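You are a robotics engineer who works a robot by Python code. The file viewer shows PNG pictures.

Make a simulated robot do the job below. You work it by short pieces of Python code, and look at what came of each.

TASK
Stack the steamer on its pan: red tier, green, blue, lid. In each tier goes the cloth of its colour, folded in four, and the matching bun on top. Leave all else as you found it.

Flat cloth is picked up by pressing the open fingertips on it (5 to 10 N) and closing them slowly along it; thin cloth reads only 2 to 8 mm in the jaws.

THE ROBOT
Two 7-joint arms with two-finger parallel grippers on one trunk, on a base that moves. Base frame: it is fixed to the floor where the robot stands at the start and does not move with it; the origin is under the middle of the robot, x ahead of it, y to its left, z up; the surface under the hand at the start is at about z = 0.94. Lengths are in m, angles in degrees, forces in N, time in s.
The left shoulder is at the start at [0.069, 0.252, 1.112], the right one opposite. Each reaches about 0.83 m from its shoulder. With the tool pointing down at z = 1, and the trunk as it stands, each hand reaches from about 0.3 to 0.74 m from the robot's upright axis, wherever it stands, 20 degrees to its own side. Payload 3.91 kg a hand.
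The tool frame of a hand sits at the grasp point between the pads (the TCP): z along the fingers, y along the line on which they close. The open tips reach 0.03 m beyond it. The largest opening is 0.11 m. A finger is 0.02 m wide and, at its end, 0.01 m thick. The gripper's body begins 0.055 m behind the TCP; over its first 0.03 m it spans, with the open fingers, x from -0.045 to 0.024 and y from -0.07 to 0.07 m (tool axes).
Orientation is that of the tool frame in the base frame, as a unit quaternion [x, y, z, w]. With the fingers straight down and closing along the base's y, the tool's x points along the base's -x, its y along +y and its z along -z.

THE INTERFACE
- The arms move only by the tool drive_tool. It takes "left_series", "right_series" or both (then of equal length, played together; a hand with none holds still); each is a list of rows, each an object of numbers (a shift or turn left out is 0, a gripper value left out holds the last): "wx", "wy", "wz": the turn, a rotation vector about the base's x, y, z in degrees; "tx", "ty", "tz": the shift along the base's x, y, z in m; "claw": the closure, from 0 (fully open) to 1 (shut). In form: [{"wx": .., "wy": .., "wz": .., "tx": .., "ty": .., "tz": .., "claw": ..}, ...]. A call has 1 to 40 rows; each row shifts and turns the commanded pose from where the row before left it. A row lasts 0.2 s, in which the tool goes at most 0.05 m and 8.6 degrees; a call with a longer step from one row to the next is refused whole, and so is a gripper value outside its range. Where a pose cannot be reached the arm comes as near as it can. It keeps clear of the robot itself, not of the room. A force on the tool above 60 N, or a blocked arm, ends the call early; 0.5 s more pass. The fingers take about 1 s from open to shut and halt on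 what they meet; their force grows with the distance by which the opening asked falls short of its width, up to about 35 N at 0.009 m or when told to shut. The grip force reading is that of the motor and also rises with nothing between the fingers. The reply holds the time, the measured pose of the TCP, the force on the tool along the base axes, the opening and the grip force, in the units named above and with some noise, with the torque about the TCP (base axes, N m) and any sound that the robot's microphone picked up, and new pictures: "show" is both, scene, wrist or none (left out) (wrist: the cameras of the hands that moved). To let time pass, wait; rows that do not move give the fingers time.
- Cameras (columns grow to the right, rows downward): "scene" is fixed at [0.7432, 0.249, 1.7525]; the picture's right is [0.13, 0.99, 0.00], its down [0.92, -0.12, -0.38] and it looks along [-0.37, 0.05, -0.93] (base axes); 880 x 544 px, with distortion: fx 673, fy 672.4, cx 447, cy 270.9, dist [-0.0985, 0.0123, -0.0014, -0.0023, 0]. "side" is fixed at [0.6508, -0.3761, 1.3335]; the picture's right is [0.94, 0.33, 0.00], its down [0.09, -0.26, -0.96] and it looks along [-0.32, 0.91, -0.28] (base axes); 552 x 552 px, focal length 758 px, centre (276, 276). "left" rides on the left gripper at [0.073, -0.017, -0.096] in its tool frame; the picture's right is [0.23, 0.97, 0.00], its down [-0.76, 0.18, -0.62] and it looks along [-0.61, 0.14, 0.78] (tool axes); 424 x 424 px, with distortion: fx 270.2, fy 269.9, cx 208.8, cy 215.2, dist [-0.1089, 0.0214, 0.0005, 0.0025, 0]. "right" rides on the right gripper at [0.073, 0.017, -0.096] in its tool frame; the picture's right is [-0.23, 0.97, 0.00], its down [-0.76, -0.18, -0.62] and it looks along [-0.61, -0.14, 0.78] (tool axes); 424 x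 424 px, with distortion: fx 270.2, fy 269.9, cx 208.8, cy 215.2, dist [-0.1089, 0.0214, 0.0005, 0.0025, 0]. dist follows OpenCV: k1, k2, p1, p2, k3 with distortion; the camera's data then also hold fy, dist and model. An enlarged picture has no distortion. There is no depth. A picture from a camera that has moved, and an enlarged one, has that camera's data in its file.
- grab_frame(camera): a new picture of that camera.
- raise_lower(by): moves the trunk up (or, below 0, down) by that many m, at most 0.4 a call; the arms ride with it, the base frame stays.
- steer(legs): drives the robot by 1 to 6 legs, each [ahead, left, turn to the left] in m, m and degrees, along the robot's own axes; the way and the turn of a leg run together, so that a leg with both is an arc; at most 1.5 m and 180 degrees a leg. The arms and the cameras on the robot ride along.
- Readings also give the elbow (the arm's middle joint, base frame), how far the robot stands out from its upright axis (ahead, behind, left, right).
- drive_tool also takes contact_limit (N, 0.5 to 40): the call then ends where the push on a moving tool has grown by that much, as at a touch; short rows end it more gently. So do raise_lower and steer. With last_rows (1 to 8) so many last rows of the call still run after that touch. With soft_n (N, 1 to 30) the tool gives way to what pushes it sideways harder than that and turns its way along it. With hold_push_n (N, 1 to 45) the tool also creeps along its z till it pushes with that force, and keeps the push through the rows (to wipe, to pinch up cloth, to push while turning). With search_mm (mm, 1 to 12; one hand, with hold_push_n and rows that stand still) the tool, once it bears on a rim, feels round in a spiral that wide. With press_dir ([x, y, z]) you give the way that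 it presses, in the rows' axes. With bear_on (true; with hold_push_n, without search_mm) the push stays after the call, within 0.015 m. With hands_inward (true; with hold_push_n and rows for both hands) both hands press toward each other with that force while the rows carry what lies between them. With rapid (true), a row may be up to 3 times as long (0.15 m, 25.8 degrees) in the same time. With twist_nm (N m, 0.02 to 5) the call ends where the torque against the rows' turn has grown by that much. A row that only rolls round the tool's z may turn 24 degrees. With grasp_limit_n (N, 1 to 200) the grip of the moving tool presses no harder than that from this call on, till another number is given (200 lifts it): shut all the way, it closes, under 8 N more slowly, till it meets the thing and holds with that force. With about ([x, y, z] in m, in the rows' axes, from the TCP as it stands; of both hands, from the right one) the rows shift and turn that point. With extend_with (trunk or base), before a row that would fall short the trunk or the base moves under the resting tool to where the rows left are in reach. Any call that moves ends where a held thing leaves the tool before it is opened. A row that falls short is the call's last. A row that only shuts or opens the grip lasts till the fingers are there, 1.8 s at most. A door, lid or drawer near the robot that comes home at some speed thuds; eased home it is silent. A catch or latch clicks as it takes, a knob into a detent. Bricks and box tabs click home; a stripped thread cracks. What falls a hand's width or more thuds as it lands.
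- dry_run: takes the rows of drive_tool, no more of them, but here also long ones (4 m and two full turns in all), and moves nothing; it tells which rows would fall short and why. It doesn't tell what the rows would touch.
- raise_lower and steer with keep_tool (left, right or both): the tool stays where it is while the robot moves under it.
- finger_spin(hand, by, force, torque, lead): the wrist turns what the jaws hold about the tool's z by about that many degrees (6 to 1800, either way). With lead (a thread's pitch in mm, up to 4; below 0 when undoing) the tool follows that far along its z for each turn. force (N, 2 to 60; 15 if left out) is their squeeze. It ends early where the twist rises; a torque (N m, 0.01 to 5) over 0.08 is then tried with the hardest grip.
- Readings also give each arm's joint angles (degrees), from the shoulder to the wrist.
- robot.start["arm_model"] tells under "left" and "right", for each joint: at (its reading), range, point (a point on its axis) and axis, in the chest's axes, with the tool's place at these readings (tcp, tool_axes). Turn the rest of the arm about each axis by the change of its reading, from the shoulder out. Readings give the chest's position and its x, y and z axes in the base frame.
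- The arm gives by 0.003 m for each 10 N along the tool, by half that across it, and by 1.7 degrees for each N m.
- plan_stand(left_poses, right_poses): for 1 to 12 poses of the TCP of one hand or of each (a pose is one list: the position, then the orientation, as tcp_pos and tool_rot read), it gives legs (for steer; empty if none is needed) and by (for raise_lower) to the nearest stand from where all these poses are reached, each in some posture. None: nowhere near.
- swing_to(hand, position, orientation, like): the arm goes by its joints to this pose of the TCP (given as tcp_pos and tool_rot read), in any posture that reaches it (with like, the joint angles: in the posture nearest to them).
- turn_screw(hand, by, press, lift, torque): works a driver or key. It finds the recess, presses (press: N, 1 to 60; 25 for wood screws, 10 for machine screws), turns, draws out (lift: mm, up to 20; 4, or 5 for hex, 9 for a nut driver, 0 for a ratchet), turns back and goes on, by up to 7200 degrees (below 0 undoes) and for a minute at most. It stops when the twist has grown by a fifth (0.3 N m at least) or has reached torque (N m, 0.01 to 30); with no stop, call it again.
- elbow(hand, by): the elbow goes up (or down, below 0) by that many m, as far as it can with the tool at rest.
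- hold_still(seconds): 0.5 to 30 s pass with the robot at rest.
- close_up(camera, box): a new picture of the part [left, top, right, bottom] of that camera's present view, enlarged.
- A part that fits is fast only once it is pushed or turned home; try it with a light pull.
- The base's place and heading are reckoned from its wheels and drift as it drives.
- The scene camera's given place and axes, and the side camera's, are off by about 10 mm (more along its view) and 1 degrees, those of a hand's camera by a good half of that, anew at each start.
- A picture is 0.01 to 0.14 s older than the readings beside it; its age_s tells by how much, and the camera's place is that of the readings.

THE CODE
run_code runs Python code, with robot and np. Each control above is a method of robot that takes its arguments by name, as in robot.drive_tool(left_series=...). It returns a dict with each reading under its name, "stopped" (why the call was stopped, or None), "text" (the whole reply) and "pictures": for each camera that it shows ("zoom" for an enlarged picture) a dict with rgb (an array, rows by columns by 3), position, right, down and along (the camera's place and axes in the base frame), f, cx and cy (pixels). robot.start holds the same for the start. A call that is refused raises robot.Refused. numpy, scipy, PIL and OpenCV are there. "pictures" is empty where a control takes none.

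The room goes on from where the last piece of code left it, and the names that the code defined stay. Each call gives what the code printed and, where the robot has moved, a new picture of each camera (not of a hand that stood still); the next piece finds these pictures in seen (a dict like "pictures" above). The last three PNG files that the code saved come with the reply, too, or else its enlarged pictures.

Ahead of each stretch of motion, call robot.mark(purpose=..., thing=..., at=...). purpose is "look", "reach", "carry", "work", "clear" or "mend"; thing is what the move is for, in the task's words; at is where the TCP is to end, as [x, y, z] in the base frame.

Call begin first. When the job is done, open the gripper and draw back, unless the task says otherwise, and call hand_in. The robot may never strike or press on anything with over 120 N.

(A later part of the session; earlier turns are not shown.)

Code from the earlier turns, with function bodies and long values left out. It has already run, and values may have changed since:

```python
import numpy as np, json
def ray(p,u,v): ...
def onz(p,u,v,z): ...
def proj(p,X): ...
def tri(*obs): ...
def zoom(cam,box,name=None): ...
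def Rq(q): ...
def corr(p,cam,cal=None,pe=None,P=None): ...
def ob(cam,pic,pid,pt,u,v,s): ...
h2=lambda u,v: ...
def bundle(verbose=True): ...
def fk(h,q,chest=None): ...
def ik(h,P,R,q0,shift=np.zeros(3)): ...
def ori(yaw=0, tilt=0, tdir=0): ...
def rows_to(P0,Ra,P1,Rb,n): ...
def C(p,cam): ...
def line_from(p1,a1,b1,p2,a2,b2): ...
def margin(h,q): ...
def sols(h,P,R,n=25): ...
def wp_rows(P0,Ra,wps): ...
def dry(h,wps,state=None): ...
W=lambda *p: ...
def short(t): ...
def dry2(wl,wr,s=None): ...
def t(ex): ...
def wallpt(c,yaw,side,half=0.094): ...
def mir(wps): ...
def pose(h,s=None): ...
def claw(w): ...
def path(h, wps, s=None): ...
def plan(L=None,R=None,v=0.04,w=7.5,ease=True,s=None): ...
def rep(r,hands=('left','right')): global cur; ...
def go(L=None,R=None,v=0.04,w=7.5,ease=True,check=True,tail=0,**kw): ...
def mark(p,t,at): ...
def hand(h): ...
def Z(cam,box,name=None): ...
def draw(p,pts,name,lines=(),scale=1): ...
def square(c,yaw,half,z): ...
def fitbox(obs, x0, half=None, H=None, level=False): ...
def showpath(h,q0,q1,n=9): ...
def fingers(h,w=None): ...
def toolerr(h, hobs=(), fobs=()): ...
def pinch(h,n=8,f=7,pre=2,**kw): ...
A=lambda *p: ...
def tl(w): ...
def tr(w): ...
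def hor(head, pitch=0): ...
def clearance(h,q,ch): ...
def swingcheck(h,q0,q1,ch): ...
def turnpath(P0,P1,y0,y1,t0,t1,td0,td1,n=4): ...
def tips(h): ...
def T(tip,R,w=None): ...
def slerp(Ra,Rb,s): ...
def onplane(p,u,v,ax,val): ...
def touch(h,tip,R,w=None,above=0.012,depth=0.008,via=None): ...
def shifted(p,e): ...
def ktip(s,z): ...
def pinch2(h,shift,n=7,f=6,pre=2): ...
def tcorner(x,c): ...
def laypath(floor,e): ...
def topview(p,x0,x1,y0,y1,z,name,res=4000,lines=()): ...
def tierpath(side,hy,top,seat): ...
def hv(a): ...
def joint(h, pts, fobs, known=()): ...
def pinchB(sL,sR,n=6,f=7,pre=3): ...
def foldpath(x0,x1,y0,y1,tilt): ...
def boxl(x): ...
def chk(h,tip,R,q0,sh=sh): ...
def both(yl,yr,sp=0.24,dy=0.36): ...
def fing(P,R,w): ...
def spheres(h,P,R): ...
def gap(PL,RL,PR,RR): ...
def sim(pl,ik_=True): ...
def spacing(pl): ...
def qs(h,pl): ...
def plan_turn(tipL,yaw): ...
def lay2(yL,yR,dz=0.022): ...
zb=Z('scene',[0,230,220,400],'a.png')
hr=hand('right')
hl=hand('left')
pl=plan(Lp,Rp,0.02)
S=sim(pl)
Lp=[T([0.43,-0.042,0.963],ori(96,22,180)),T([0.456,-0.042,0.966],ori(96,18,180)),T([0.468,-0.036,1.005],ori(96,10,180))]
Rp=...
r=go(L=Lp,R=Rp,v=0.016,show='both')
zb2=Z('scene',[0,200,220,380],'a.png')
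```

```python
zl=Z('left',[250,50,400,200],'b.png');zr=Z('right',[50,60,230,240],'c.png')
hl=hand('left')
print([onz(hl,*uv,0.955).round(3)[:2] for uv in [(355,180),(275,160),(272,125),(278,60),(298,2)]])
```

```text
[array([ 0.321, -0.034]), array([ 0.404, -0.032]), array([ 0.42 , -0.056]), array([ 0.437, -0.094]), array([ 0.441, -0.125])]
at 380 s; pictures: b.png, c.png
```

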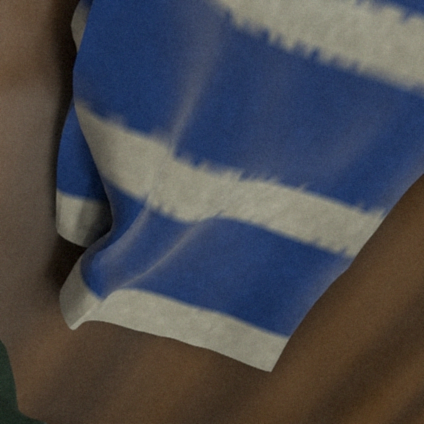

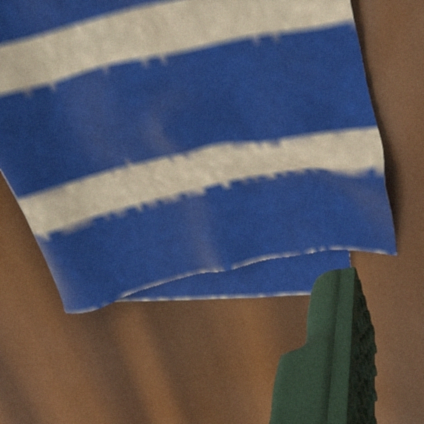

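```python
Lp=[T([0.435,-0.038,1.0],ori(94,5,180),0.028),T([0.397,-0.038,0.988],ori(92),0.028)]
Rp=[T([0.43,-0.278,1.005],ori(-42,5,120),0.036),T([0.392,-0.268,0.995],ori(0),0.036)]
print(min(s[0] for s in sim(plan(Lp,Rp,0.03),False)))
mark('mend','blue cloth',Lp[-1][0])
r=go(L=Lp,R=Rp,v=0.03,show='both')
hl=hand('left');zl2=Z('left',[140,50,300,210],'b.png');hr=hand('right');zr2=Z('right',[130,0,350,220],'c.png');zb2=Z('scene',[0,200,220,380],'a.png')
```

```text
0.03391844246081348
t 382.9 stopped None
left [ 0.3969 -0.0378  1.0191] yaw 92.1 z [ 0.003  0.    -1.   ] w 0.0284 g 0.0 F [0.1, 0.0, -0.2] T [0.01, 0.01, 0.01] q [ 135.   17. -120.  112.  -72.   62.   -5.]
right [ 0.3917 -0.2688  1.0251] yaw 0.2 z [ 0.002 -0.002 -1.   ] w 0.0359 g 0.1 F [-0.5, 0.3, -0.2] T [-0.02, -0.08, -0.01] q [ 117.   44. -100.  122.   94.  -83.   77.]
  | left joints allow a turn about the tool's z of: [170.0, -200.0]
  | right joints allow a turn about the tool's z of: [90.0, -250.0]
  | robot x, y, heading: [-0.002, -0.0968, 0.3]
at 383 s; pictures: scene, right, left, side, b.png, c.png, a.png
```

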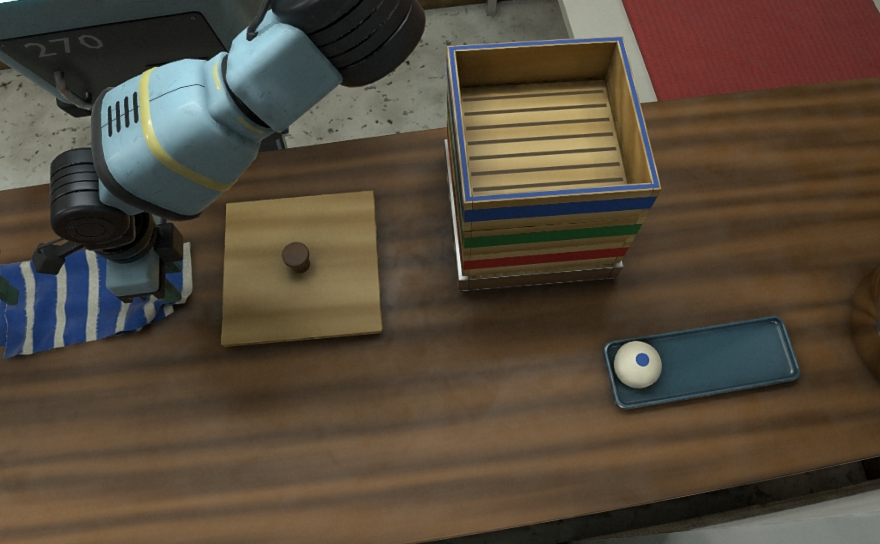

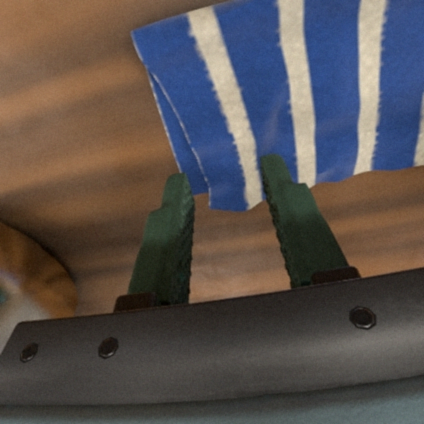

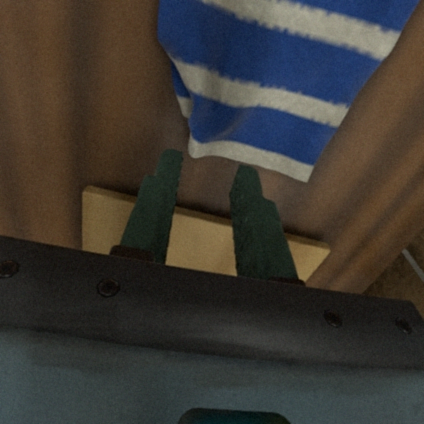

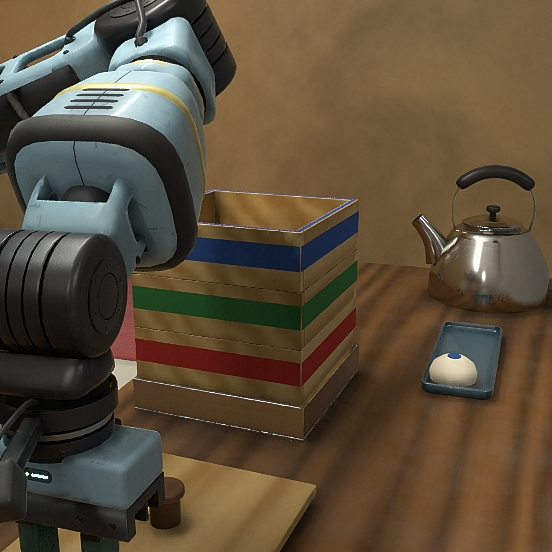

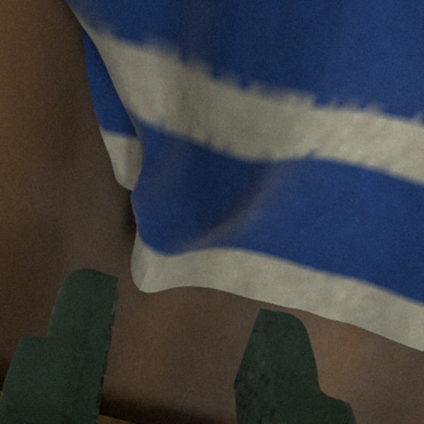

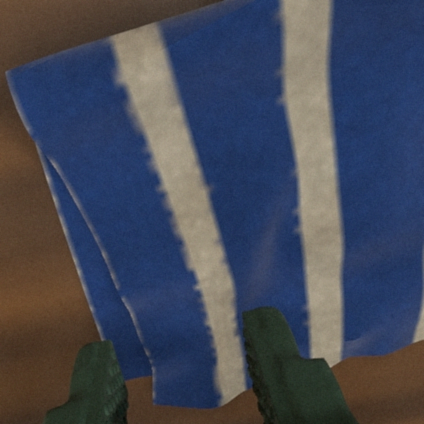

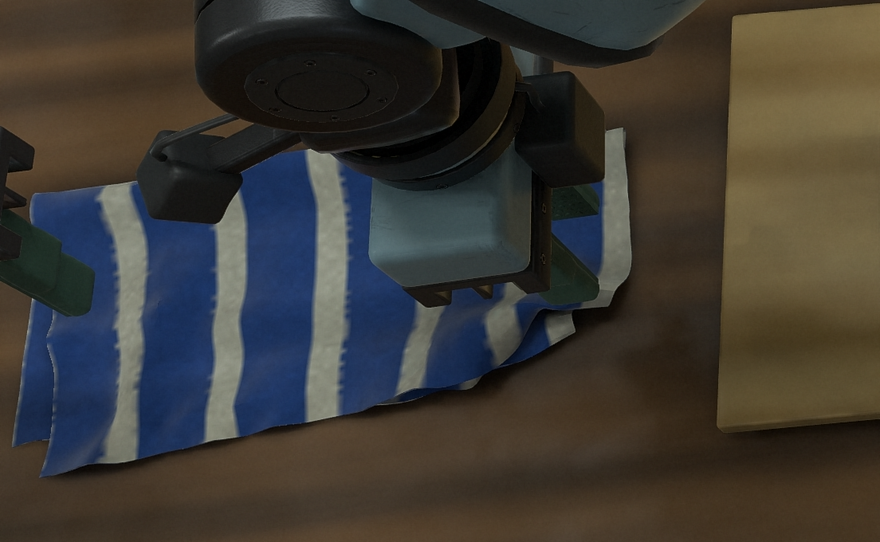

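```python
print(tri((zl,75,328),(zl2,145,292)),tri((zl,57,232),(zl2,117,183)),tri((zl,57,192),(zl2,100,128)),tri((zl,75,103),(zl2,80,25)),tri((zl,85,277),(zl2,148,247)))
print([onz(zl2,*uv,0.953).round(4)[:2] for uv in [(132,275),(133,200),(200,287),(300,307),(420,350)]])
P,R=pose('left')
draw(zl2,[],'b.png',fing(np.array([0.395,-0.040,0.98]),R,0.028),scale=2)
```

```text
(array([ 0.4043, -0.0328,  0.9628]), [0.000775318891444322, 0.0007753188914443321]) (array([ 0.4166, -0.0525,  0.9497]), [0.0011740462673910266, 0.0011740462673909644]) (array([ 0.4228, -0.0631,  0.9506]), [0.000581113218230576, 0.00058111321823058]) (array([ 0.4306, -0.083 ,  0.9534]), [0.0014485531778267032, 0.001448553177826735]) (array([ 0.4064, -0.0443,  0.9585]), [0.0025897316561928215, 0.002589731656192891])
[array([ 0.4078, -0.0308]), array([ 0.412 , -0.0495]), array([ 0.3902, -0.0323]), array([ 0.3632, -0.0341]), array([ 0.3266, -0.0309])]
at 383 s; pictures: b.png
```

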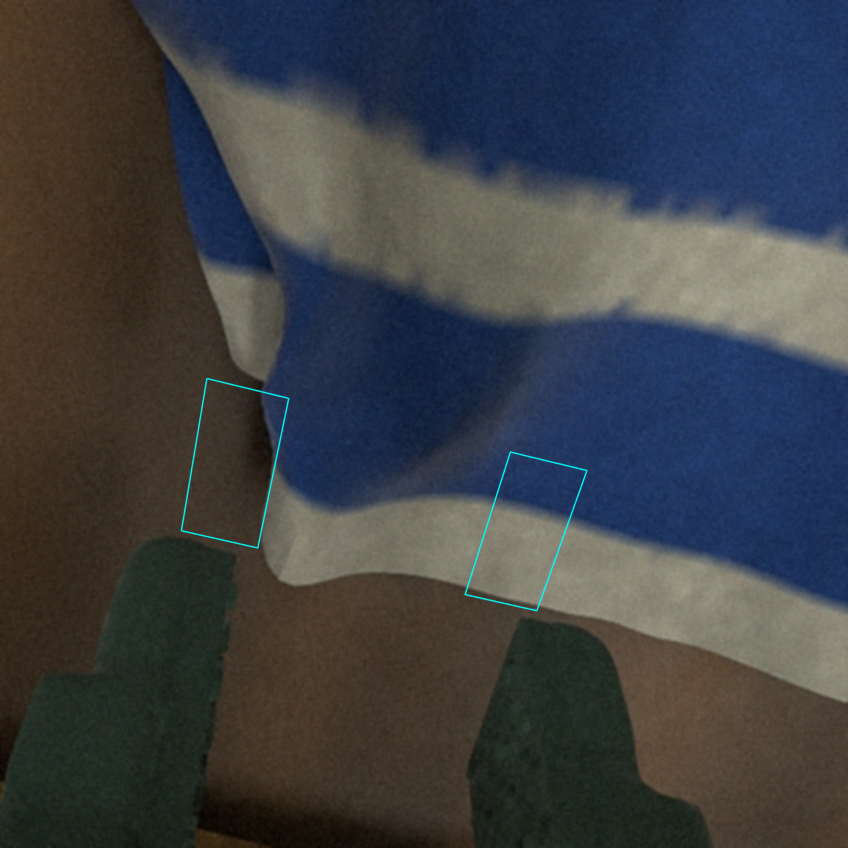

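```python
mark('mend','blue cloth',[0.403,-0.039,0.978])
go(L=[T([0.403,-0.039,0.962],ori(92))],v=0.02)
r=robot.drive_tool(left_series=[dict(tz=-0.004) for _ in range(6)],contact_limit=3);rep(r,['left']);print(tips('left'))
r=pinch2('left',[-0.008,0,0],n=7,f=5)
r=go(L=[T([0.392,-0.039,0.968],ori(92,8,0)),T([0.392,-0.040,0.982],ori(92,28,0))],v=0.016,show='both')
zl2=Z('left',[120,60,300,240],'b.png');zb2=Z('scene',[80,230,220,350],'a.png')
```

```text
t 383.8 stopped None
left [ 0.4025 -0.0391  0.9916] yaw 92.1 z [ 0.001  0.001 -1.   ] w 0.0284 g 0.0 F [-0.2, 0.2, 0.1] T [-0.01, -0.02, 0.0] q [ 132.   16. -122.  110.  -75.   60.   -5.]
  | left joints allow a turn about the tool's z of: [170.0, -200.0]
  | robot x, y, heading: [-0.002, -0.0969, 0.3]
t 385.5 stopped stopped in row 6 (left hand): the force on the tool changed by as much as was asked; the commanded pose now lies on the row's line, as far along as the tool got
left [ 0.4024 -0.0389  0.9764] yaw 92.1 z [ 0.003  0.    -1.   ] w 0.0284 g 0.0 F [0.1, 0.2, 0.9] T [-0.01, 0.01, 0.01] q [ 130.   16. -123.  110.  -77.   59.   -4.]
  | left joints allow a turn about the tool's z of: [170.0, -190.0]
  | robot x, y, heading: [-0.002, -0.0969, 0.3]
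  | stopped in row 6 (left hand): the force on the tool changed by as much as was asked; the commanded pose now lies on the row's line, as far along as the tool got
[ 0.4025 -0.0389  0.9464]
t 387.6 stopped None
left [ 0.3959 -0.0394  0.976 ] yaw 92.1 z [ 0.003  0.    -1.   ] w 0.0089 g 13.2 F [1.4, 0.3, 5.4] T [-0.08, 0.0, 0.0] q [ 130.   16. -123.  111.  -77.   58.   -3.]
  | left joints allow a turn about the tool's z of: [170.0, -190.0]
  | robot x, y, heading: [-0.002, -0.0968, 0.3]
t 389.4 stopped None
left [ 0.377  -0.0395  1.0073] yaw 92.0 z [ 0.467 -0.004 -0.884] w 0.0019 g 35.0 F [-0.1, -0.2, -0.5] T [0.02, -0.03, 0.01] q [ 141.   10. -127.  131. -111.   59.   37.]
  | left joints allow a turn about the tool's z of: [150.0, -170.0]
  | robot x, y, heading: [-0.002, -0.0969, 0.3]
at 389 s; pictures: scene, left, side, b.png, a.png
```

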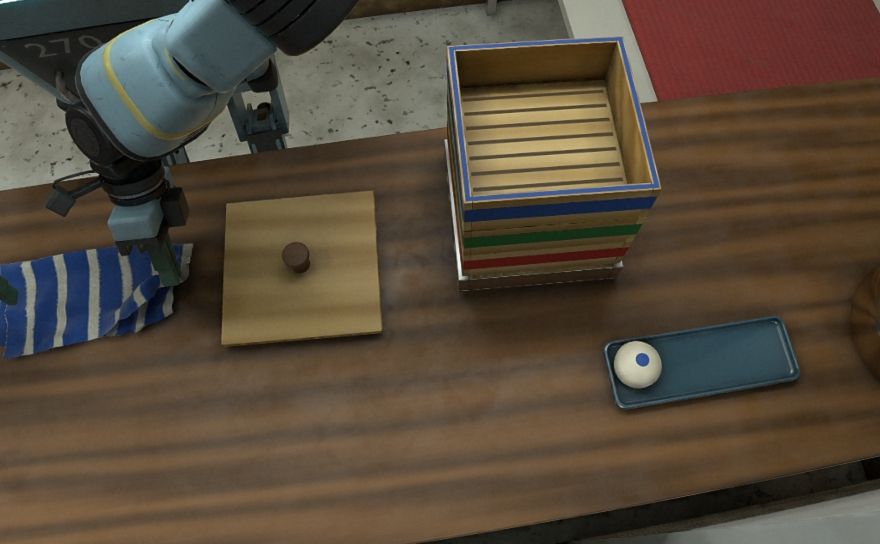

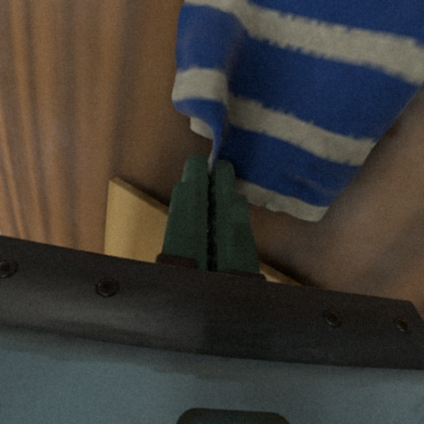

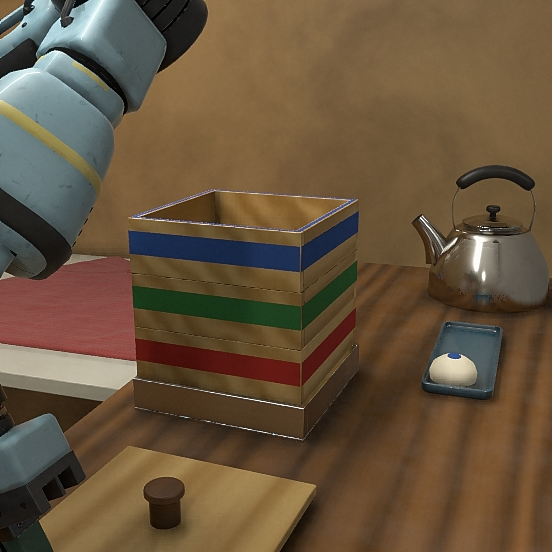

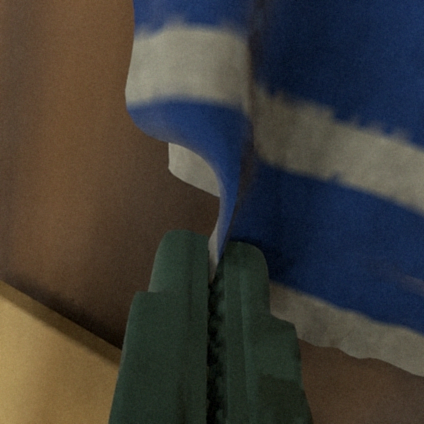

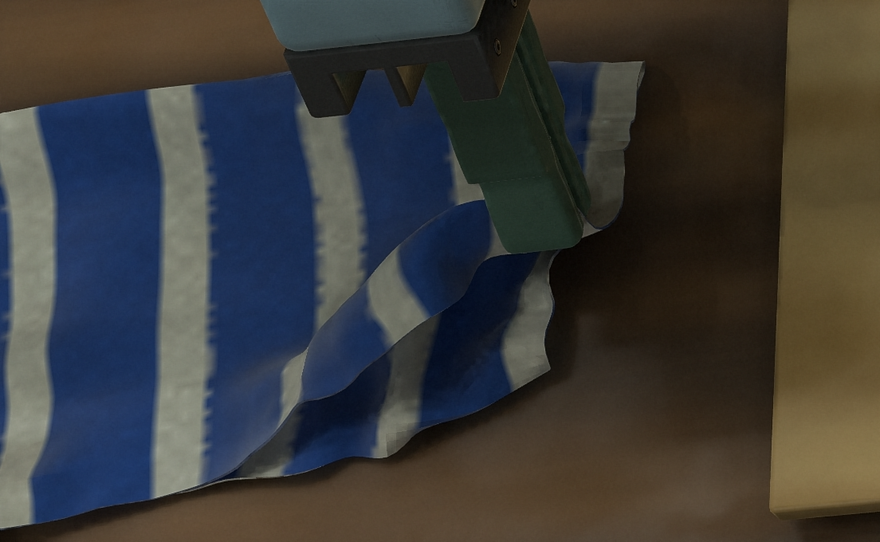

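```python
mark('mend','blue cloth',[0.395,-0.042,1.0])
r=go(L=[T([0.404,-0.042,0.978],ori(92,36,0)),T([0.413,-0.043,0.970],ori(92,42,0))],v=0.014)
r=robot.drive_tool(left_series=[dict(claw=claw(0.028))]);rep(r,['left'])
r=go(L=[T([0.41,-0.04,1.0],ori(92,36,0)),T([0.405,-0.025,1.03],ori(88,26,0))],v=0.02,show='both')
zl2=Z('left',[120,20,320,220],'b.png');zb2=Z('scene',[80,230,220,350],'a.png')
```

```text
t 390.4 stopped None
left [ 0.3929 -0.0433  0.9919] yaw 92.6 z [ 0.667  0.002 -0.745] w 0.0019 g 35.1 F [-0.4, -0.5, -0.2] T [0.05, -0.03, 0.05] q [ 137.    4. -130.  132. -129.   71.   52.]
  | left joints allow a turn about the tool's z of: [60.0, -180.0]
  | robot x, y, heading: [-0.002, -0.0968, 0.3]
t 391.0 stopped None
left [ 0.3928 -0.0432  0.992 ] yaw 92.6 z [ 0.667  0.002 -0.745] w 0.0278 g 0.0 F [-0.4, -0.4, -0.3] T [0.05, -0.08, 0.05] q [ 137.    4. -130.  132. -129.   71.   52.]
  | left joints allow a turn about the tool's z of: [60.0, -180.0]
  | robot x, y, heading: [-0.002, -0.0968, 0.3]
t 392.4 stopped None
left [ 0.392  -0.0248  1.0572] yaw 87.8 z [ 0.439 -0.001 -0.898] w 0.0278 g 0.1 F [-0.3, -0.3, -0.1] T [0.04, -0.04, 0.03] q [ 148.   16. -125.  130. -100.   57.   20.]
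  | left joints allow a turn about the tool's z of: [190.0, -160.0]
  | robot x, y, heading: [-0.002, -0.0968, 0.3]
at 392 s; pictures: scene, left, side, b.png, a.png
```

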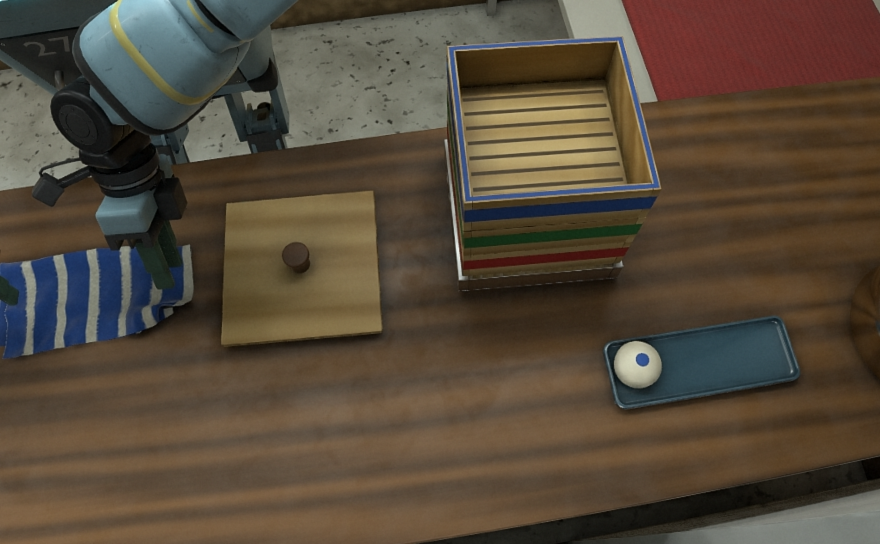

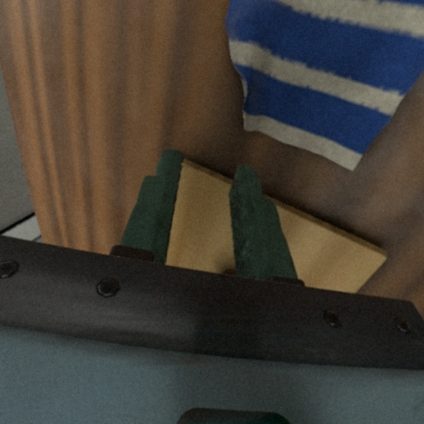

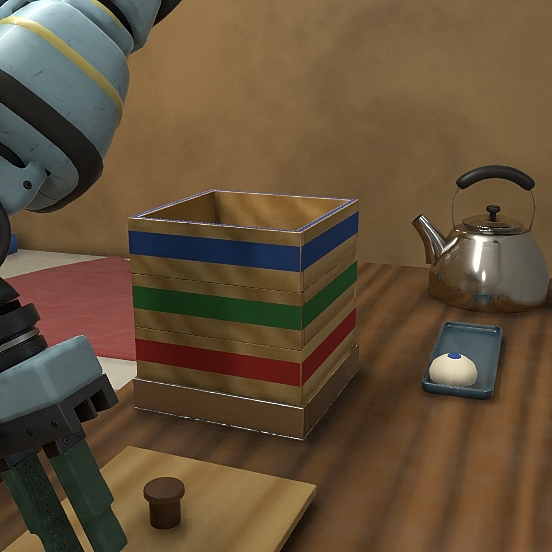

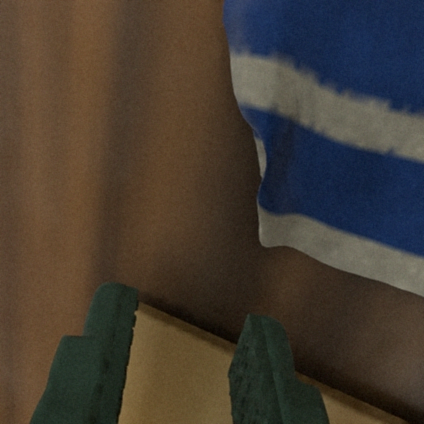

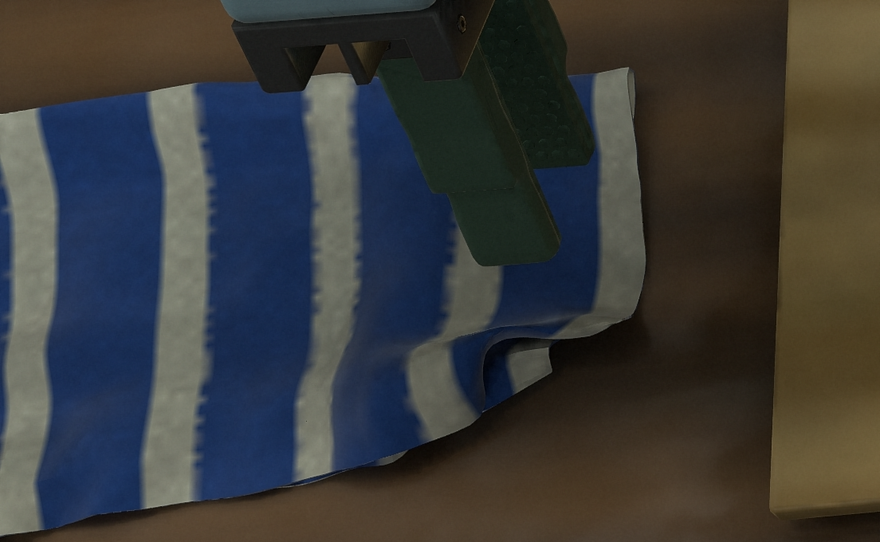

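```python
zr2=Z('right',[130,20,330,220],'c.png');zb2=Z('scene',[0,220,220,380],'a.png')
```

```text
at 392 s; pictures: c.png, a.png
```

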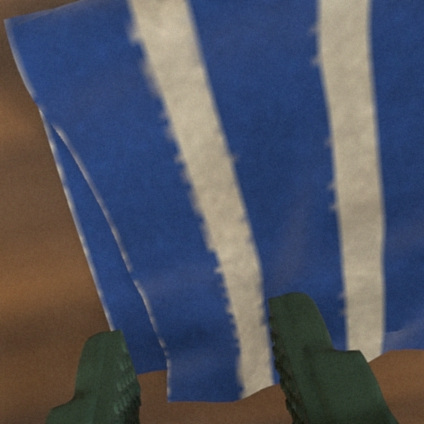

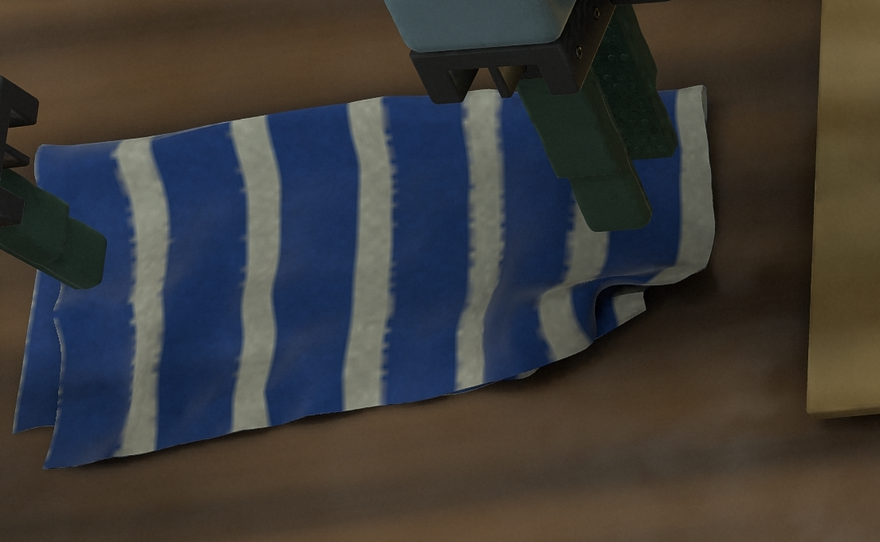

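```python
print('bottom',[onz(zr2,*uv,0.943).round(4)[:2] for uv in [(40,110),(65,190),(88,255),(110,328)]])
print('top',[onz(zr2,*uv,0.948).round(4)[:2] for uv in [(55,125),(95,195),(130,268),(152,315),(168,400)]])
print('crease',onz(zr2,5,22,0.953).round(4))
print('scene',[onz(zb2,*uv,z).round(4)[:2] for uv,z in [((37,147),.955),((13,433),.946),((44,468),.95),((25,345),.946),((62,345),.95),((705,86),.955),((712,262),.958),((645,313),.946),((380,405),.95),((380,97),.955)]])
print(joint('right',[(zb2,44,468,zr2,168,400),(zb2,37,147,zr2,5,22),(zb2,55,428,zr2,165,369),(zb2,122,456,zr2,241,398)],[]))
```

```text
bottom [array([ 0.3379, -0.3019]), array([ 0.3598, -0.3024]), array([ 0.381, -0.302]), array([ 0.4087, -0.3029])]
top [array([ 0.3418, -0.298 ]), array([ 0.3621, -0.293 ]), array([ 0.3865, -0.2889]), array([ 0.4046, -0.2861]), array([ 0.4416, -0.2889])]
crease [ 0.3174 -0.3008  0.953 ]
scene [array([ 0.3213, -0.2966]), array([ 0.4362, -0.2964]), array([ 0.4531, -0.2803]), array([ 0.401 , -0.2965]), array([ 0.4046, -0.2798]), array([ 0.3302, -0.0361]), array([ 0.4074, -0.0314]), array([ 0.42 , -0.061]), array([ 0.4452, -0.1577]), array([ 0.3176, -0.1642])]
right e [ 0.0028  0.0026 -0.0039] pts [[ 0.4489 -0.2878  0.9385]
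 [ 0.3204 -0.2973  0.9537]
 [ 0.4336 -0.2853  0.9391]
 [ 0.45   -0.2574  0.9426]] res [ 0.3 -0.1 -0.3  0.3  0.3 -0.3 -0.2  0.2  0.2 -0.1 -0.2  0.2 -0.8  0.4
  0.9 -0.9]
(array([ 0.0028,  0.0026, -0.0039]), array([[ 0.4489, -0.2878,  0.9385],
       [ 0.3204, -0.2973,  0.9537],
       [ 0.4336, -0.2853,  0.9391],
       [ 0.45  , -0.2574,  0.9426]]))
at 392 s; pictures: none, as the robot has not moved
```

```python
Lp=[T([0.41,0.04,1.06],ori(55,15,0),0.034),T([0.42,0.16,1.085],ori(0),0.034)]
Rp=[T([0.393,-0.273,0.985],ori(0,0.6,90),0.036),T([0.393,-0.2745,0.956],ori(0,1.2,90),0.036)]
for g_,ii,el in sim(plan(Lp,Rp,0.04))[::3]: print(round(g_,3),el['left'].round(3))
mark('reach','blue cloth',[0.393,-0.2745,0.971])
go(L=Lp,R=Rp,v=0.04)
zr1=Z('right',[130,60,330,260],'a.png')
```

```text
0.065 [0.291 0.234 1.412]
0.115 [0.272 0.287 1.408]
0.172 [0.254 0.333 1.391]
0.224 [0.237 0.37  1.369]
0.267 [0.225 0.392 1.352]
t 395.7 stopped None
left [0.4198 0.1603 1.115 ] yaw 0.2 z [ 0.006 -0.004 -1.   ] w 0.034 g 0.2 F [-0.1, 0.1, -0.3] T [-0.01, -0.01, 0.02] q [ 144.   51. -119.  115.  -70.   82. -124.]
right [ 0.3925 -0.275   0.986 ] yaw 0.0 z [ 0.004  0.018 -1.   ] w 0.0359 g 0.1 F [-0.6, 0.4, 0.2] T [-0.04, -0.09, -0.01] q [ 113.   46. -102.  122.   88.  -80.   76.]
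  | left joints allow a turn about the tool's z of: [50.0, -300.0]
  | right joints allow a turn about the tool's z of: [90.0, -240.0]
  | robot x, y, heading: [-0.002, -0.0969, 0.3]
at 396 s; pictures: scene, right, left, side, a.png
```

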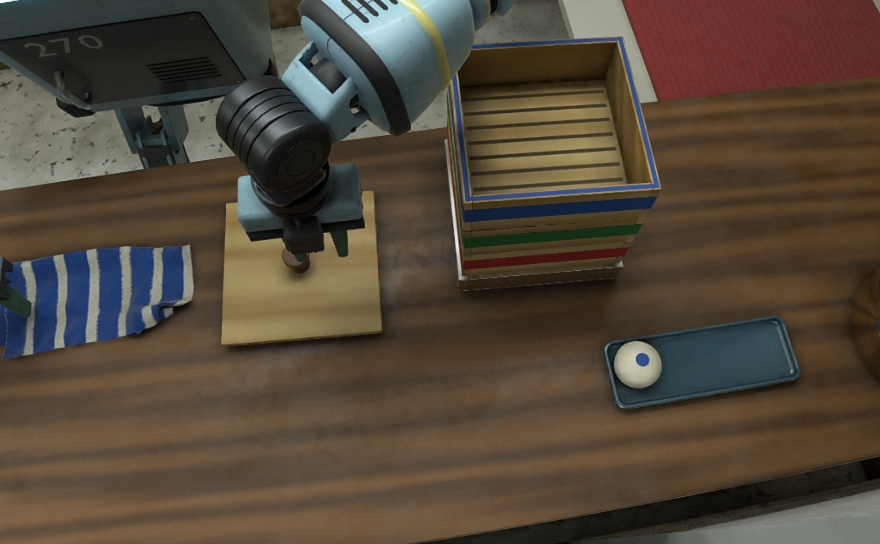

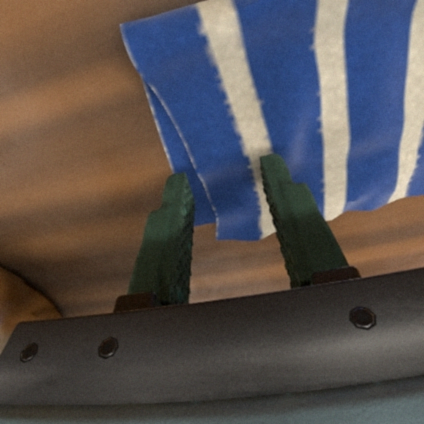

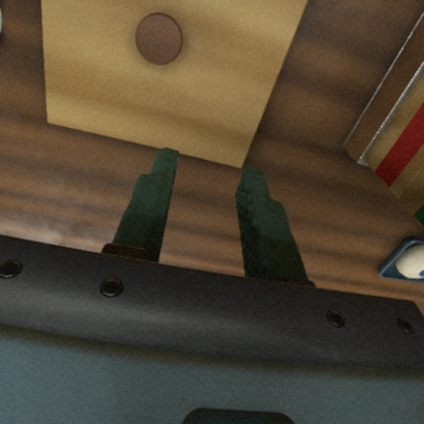

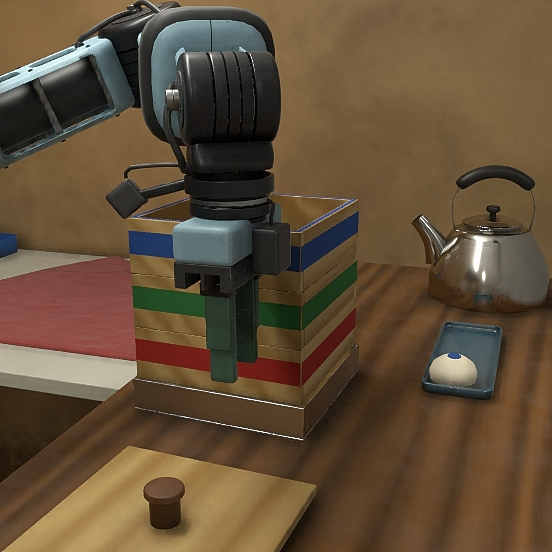

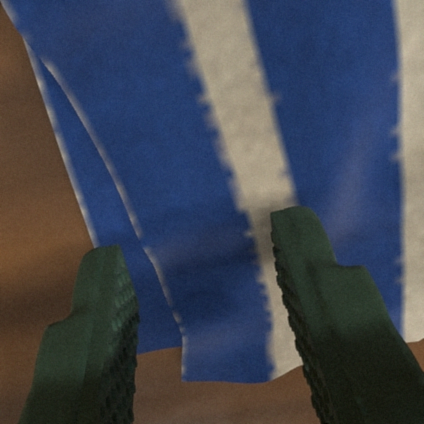

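```python
print('bottom',[onz(zr1,*uv,0.942).round(4)[:2] for uv in [(60,150),(78,200),(95,245)]])
print('top',[onz(zr1,*uv,0.947).round(4)[:2] for uv in [(100,150),(122,195),(140,240),(160,280),(180,325)]])
print(tri((zr2,168,400),(zr1,182,380)),tri((zr2,165,369),(zr1,181,346)),tri((zr2,130,268),(zr1,140,236)))
P,R=pose('right');draw(zr1,[],'a.png',fing(P+[0,0,-0.014],R,0.036),scale=2)
```

```text
bottom [array([ 0.3627, -0.3027]), array([ 0.3762, -0.3027]), array([ 0.3898, -0.3025])]
top [array([ 0.3634, -0.2924]), array([ 0.3754, -0.2904]), array([ 0.3885, -0.2893]), array([ 0.4019, -0.2871]), array([ 0.4186, -0.2851])]
(array([ 0.4486, -0.2905,  0.9384]), [2.1288140585590983e-05, 2.128814058540471e-05]) (array([ 0.4323, -0.2877,  0.9402]), [0.0002870738260415746, 0.00028707382604144065]) (array([ 0.385 , -0.2883,  0.9516]), [2.5606644983068746e-06, 2.5606644984618016e-06])
at 396 s; pictures: a.png
```

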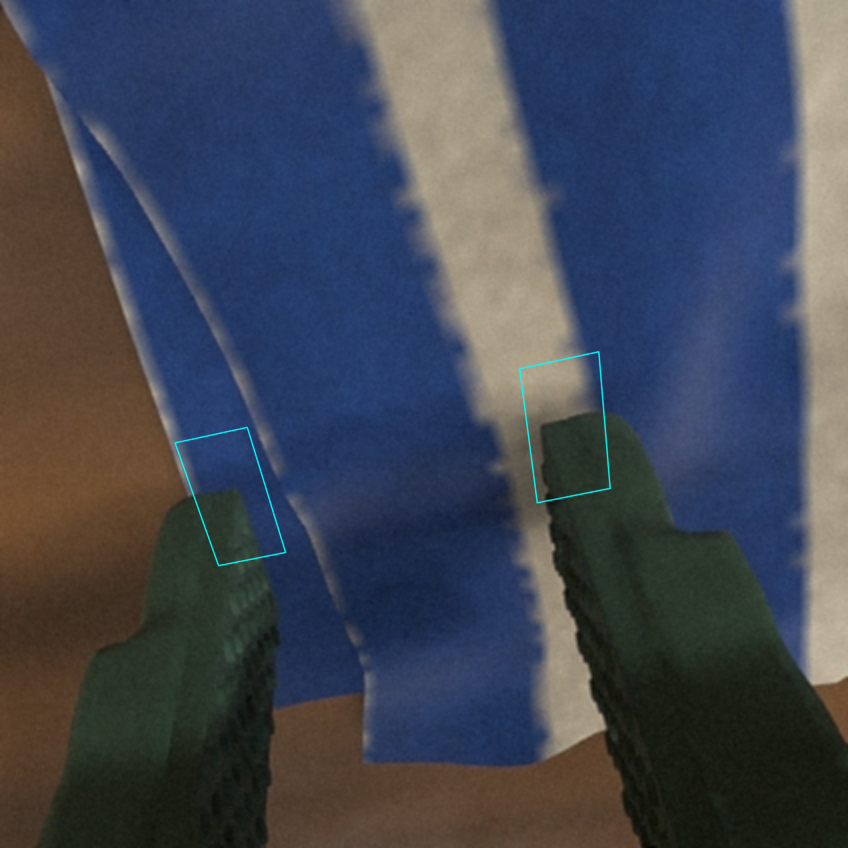

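```python
r=robot.drive_tool(right_series=[dict(tz=-0.004) for _ in range(6)],contact_limit=3);rep(r,['right']);print(tips('right'))
mark('work','blue cloth',[0.39,-0.25,1.02])
r=pinch('right',n=8,f=8);print(tips('right'))
r=go(R=[T([0.392,-0.27,0.965],ori(0,2,-90)),T([0.391,-0.25,0.995],ori(0,5,-90))],v=0.02,show='both')
zr1=Z('right',[100,20,340,260],'b.png');zb2=Z('scene',[0,220,220,380],'a.png')
```

```text
t 397.3 stopped stopped in row 6 (right hand): the force on the tool changed by as much as was asked; the commanded pose now lies on the row's line, as far along as the tool got
right [ 0.3928 -0.2744  0.9707] yaw 0.0 z [ 0.004  0.016 -1.   ] w 0.0359 g 0.1 F [-0.7, 0.3, 0.6] T [-0.05, -0.12, 0.0] q [ 111.   46. -103.  122.   86.  -79.   77.]
  | right joints allow a turn about the tool's z of: [90.0, -240.0]
  | robot x, y, heading: [-0.002, -0.0968, 0.3]
  | stopped in row 6 (right hand): the force on the tool changed by as much as was asked; the commanded pose now lies on the row's line, as far along as the tool got
[ 0.3929 -0.2739  0.9407]
t 401.5 stopped None
right [ 0.3943 -0.2747  0.9719] yaw -0.2 z [ 0.01  0.02 -1.  ] w 0.0027 g 34.8 F [1.1, -1.0, 9.9] T [-0.02, -0.16, -0.02] q [ 111.   46. -103.  122.   86.  -78.   77.]
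  | right joints allow a turn about the tool's z of: [90.0, -240.0]
  | robot x, y, heading: [-0.002, -0.0968, 0.3]
[ 0.3946 -0.2741  0.9419]
t 403.0 stopped None
right [ 0.3895 -0.2473  1.0207] yaw 0.1 z [-0.006 -0.084 -0.996] w 0.0019 g 35.1 F [-1.2, 0.5, -0.2] T [-0.03, -0.17, -0.01] q [ 116.   38. -100.  120.   93.  -88.   82.]
  | right joints allow a turn about the tool's z of: [90.0, -250.0]
  | robot x, y, heading: [-0.002, -0.0969, 0.3]
at 403 s; pictures: scene, right, side, b.png, a.png
```

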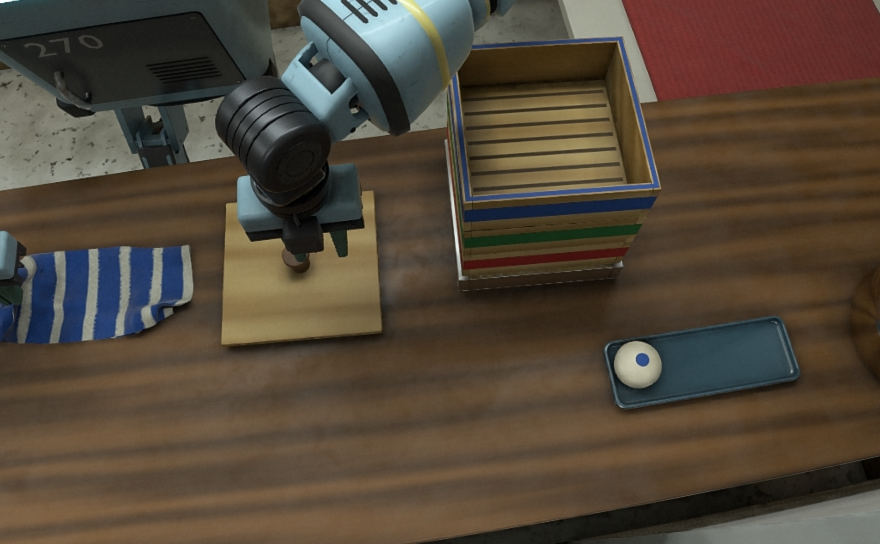

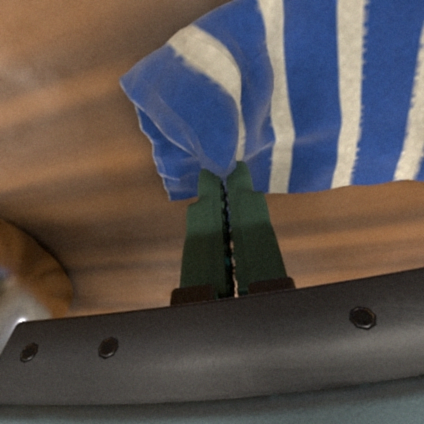

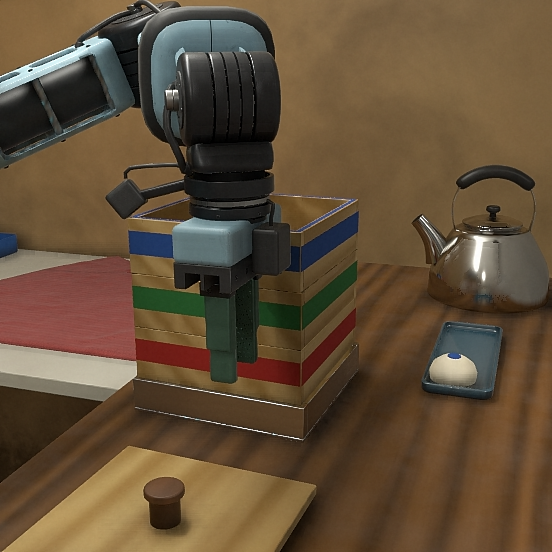

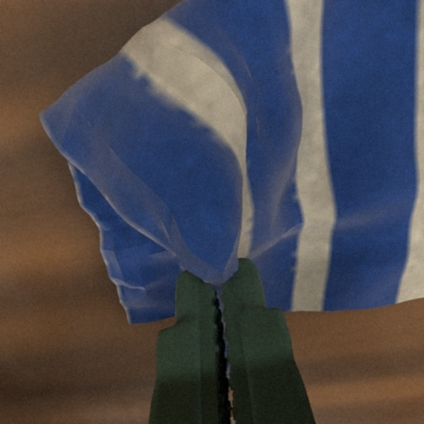

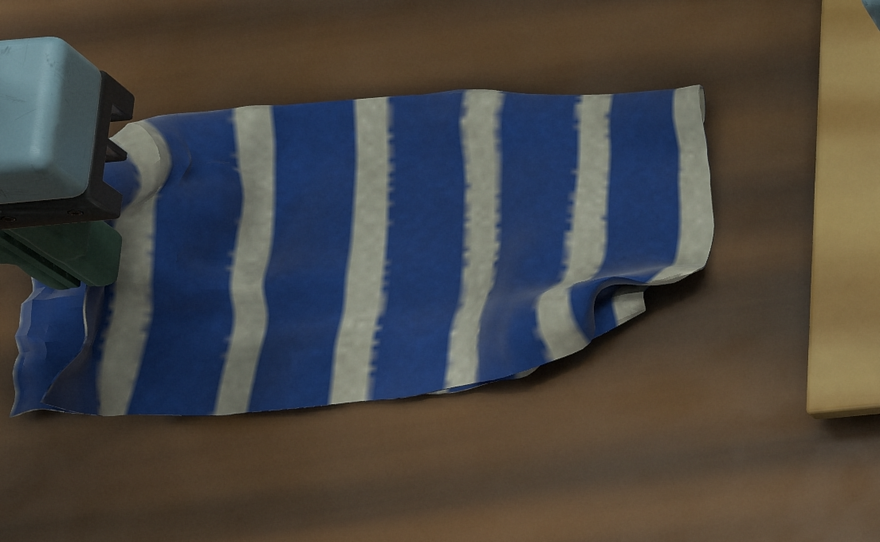

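```python
mark('mend','blue cloth',[0.39,-0.268,0.974])
r=go(R=[T([0.390,-0.262,0.965],ori(0,1,-90)),T([0.390,-0.2675,0.944],ori(0,1.5,90))],v=0.016)
r=robot.drive_tool(right_series=[dict(claw=claw(0.012)),dict(claw=claw(0.024)),dict(claw=claw(0.034))],show='wrist');rep(r,['right']);print(tips('right'))
zr1=Z('right',[130,60,330,260],'b.png');zb2=Z('scene',[0,240,120,380],'a.png')
```

```text
t 404.4 stopped None
right [ 0.3905 -0.2675  0.9771] yaw 0.1 z [ 0.006  0.028 -1.   ] w 0.0019 g 34.7 F [-0.5, 1.9, 9.8] T [0.01, -0.12, -0.03] q [ 111.   45. -102.  122.   87.  -79.   77.]
  | right joints allow a turn about the tool's z of: [90.0, -250.0]
  | robot x, y, heading: [-0.0021, -0.0968, 0.3]
t 406.4 stopped None
right [ 0.3902 -0.2672  0.9785] yaw 0.1 z [ 0.006  0.028 -1.   ] w 0.0338 g 0.0 F [-0.8, 0.4, 0.0] T [-0.04, -0.1, -0.01] q [ 111.   45. -102.  122.   87.  -79.   78.]
  | right joints allow a turn about the tool's z of: [90.0, -250.0]
  | robot x, y, heading: [-0.002, -0.0968, 0.3]
[ 0.3904 -0.2664  0.9485]
at 406 s; pictures: scene, right, side, b.png, a.png
```

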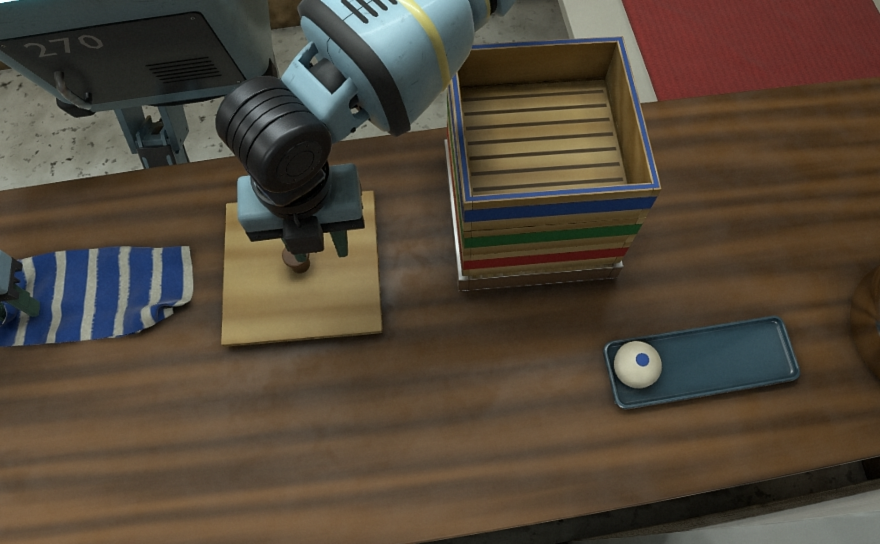

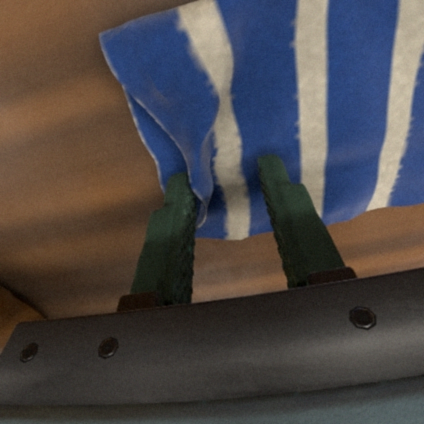

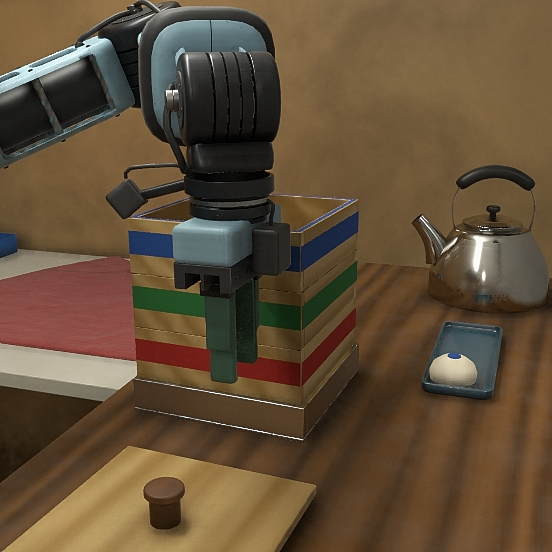

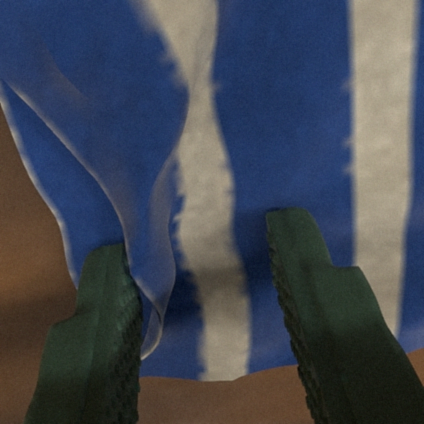

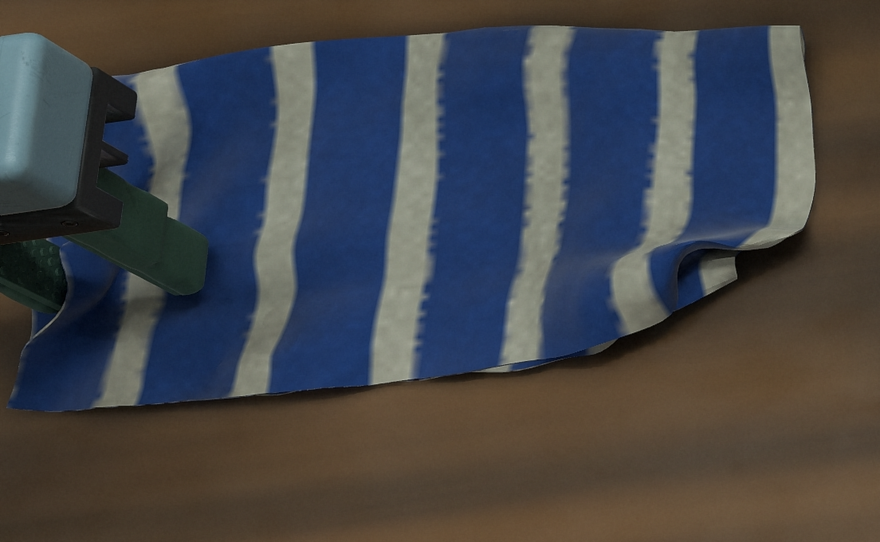

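```python
print('bottom',[onz(zr1,*uv,0.942).round(4)[:2] for uv in [(5,100),(25,165),(60,222),(68,260),(76,285)]])
print('scene',[onz(zb2,*uv,0.946).round(4)[:2] for uv in [(8,406),(22,355),(32,315)]])
print([np.round(f[:4],4) for f in fingers('right')])
zr1=Z('right',[150,130,240,220],'b.png')
```

```text
bottom [array([ 0.3448, -0.3004]), array([ 0.3593, -0.3017]), array([ 0.375 , -0.2989]), array([ 0.3859, -0.3006]), array([ 0.3938, -0.3011])]
scene [array([ 0.4318, -0.2992]), array([ 0.4143, -0.2969]), array([ 0.4004, -0.2955])]
[array([[ 0.4003, -0.2494,  0.949 ],
       [ 0.3803, -0.2495,  0.9489],
       [ 0.3803, -0.2395,  0.9492],
       [ 0.4003, -0.2395,  0.9493]]), array([[ 0.4004, -0.2832,  0.9481],
       [ 0.3804, -0.2833,  0.948 ],
       [ 0.3804, -0.2933,  0.9477],
       [ 0.4004, -0.2932,  0.9478]])]
at 406 s; pictures: b.png
```

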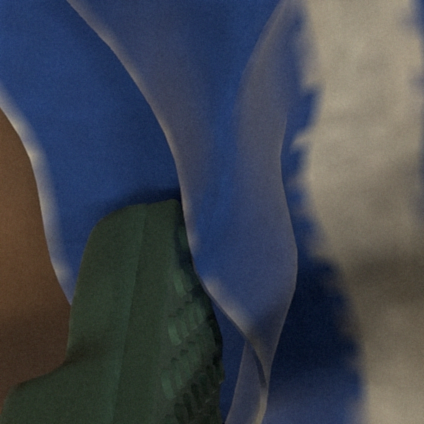

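```python
mark('work','blue cloth',[0.39,-0.24,1.02])
r=robot.drive_tool(right_series=[dict(tz=-0.003) for _ in range(5)],contact_limit=3);rep(r,['right']);print(tips('right'))
r=pinch2('right',[0,0.008,0],n=8,f=8);print(tips('right'))
r=go(R=[T([0.389,-0.254,0.962],ori(0,2,-90)),T([0.388,-0.238,0.99],ori(0,5,-90))],v=0.016,show='both')
zr1=Z('right',[100,20,340,260],'b.png');zb2=Z('scene',[0,220,220,380],'a.png')
```

```text
t 407.5 stopped stopped in row 3 (right hand): the force on the tool changed by as much as was asked; the commanded pose now lies on the row's line, as far along as the tool got
right [ 0.3906 -0.2682  0.9706] yaw 0.1 z [-0.004  0.02  -1.   ] w 0.0338 g 0.0 F [-0.4, 0.8, 0.5] T [-0.11, -0.07, -0.01] q [ 110.   45. -102.  122.   86.  -79.   77.]
  | right joints allow a turn about the tool's z of: [90.0, -250.0]
  | robot x, y, heading: [-0.002, -0.0968, 0.3]
  | stopped in row 3 (right hand): the force on the tool changed by as much as was asked; the commanded pose now lies on the row's line, as far along as the tool got
[ 0.3905 -0.2676  0.9406]
t 409.8 stopped None
right [ 0.3902 -0.261   0.9702] yaw -0.0 z [-0.002  0.02  -1.   ] w 0.0038 g 7.7 F [-0.9, -1.8, 7.5] T [-0.07, -0.05, 0.0] q [ 110.   43. -102.  121.   86.  -79.   78.]
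  | right joints allow a turn about the tool's z of: [90.0, -250.0]
  | robot x, y, heading: [-0.002, -0.0969, 0.3]
[ 0.3901 -0.2604  0.9402]
t 411.3 stopped None
right [ 0.388  -0.2343  1.017 ] yaw -0.1 z [-0.004 -0.086 -0.996] w 0.0019 g 34.5 F [-0.9, 0.2, -0.1] T [0.02, -0.13, -0.01] q [115.  36. -99. 120.  92. -88.  84.]
  | right joints allow a turn about the tool's z of: [90.0, -250.0]
  | robot x, y, heading: [-0.002, -0.0969, 0.3]
at 411 s; pictures: scene, right, side, b.png, a.png
```

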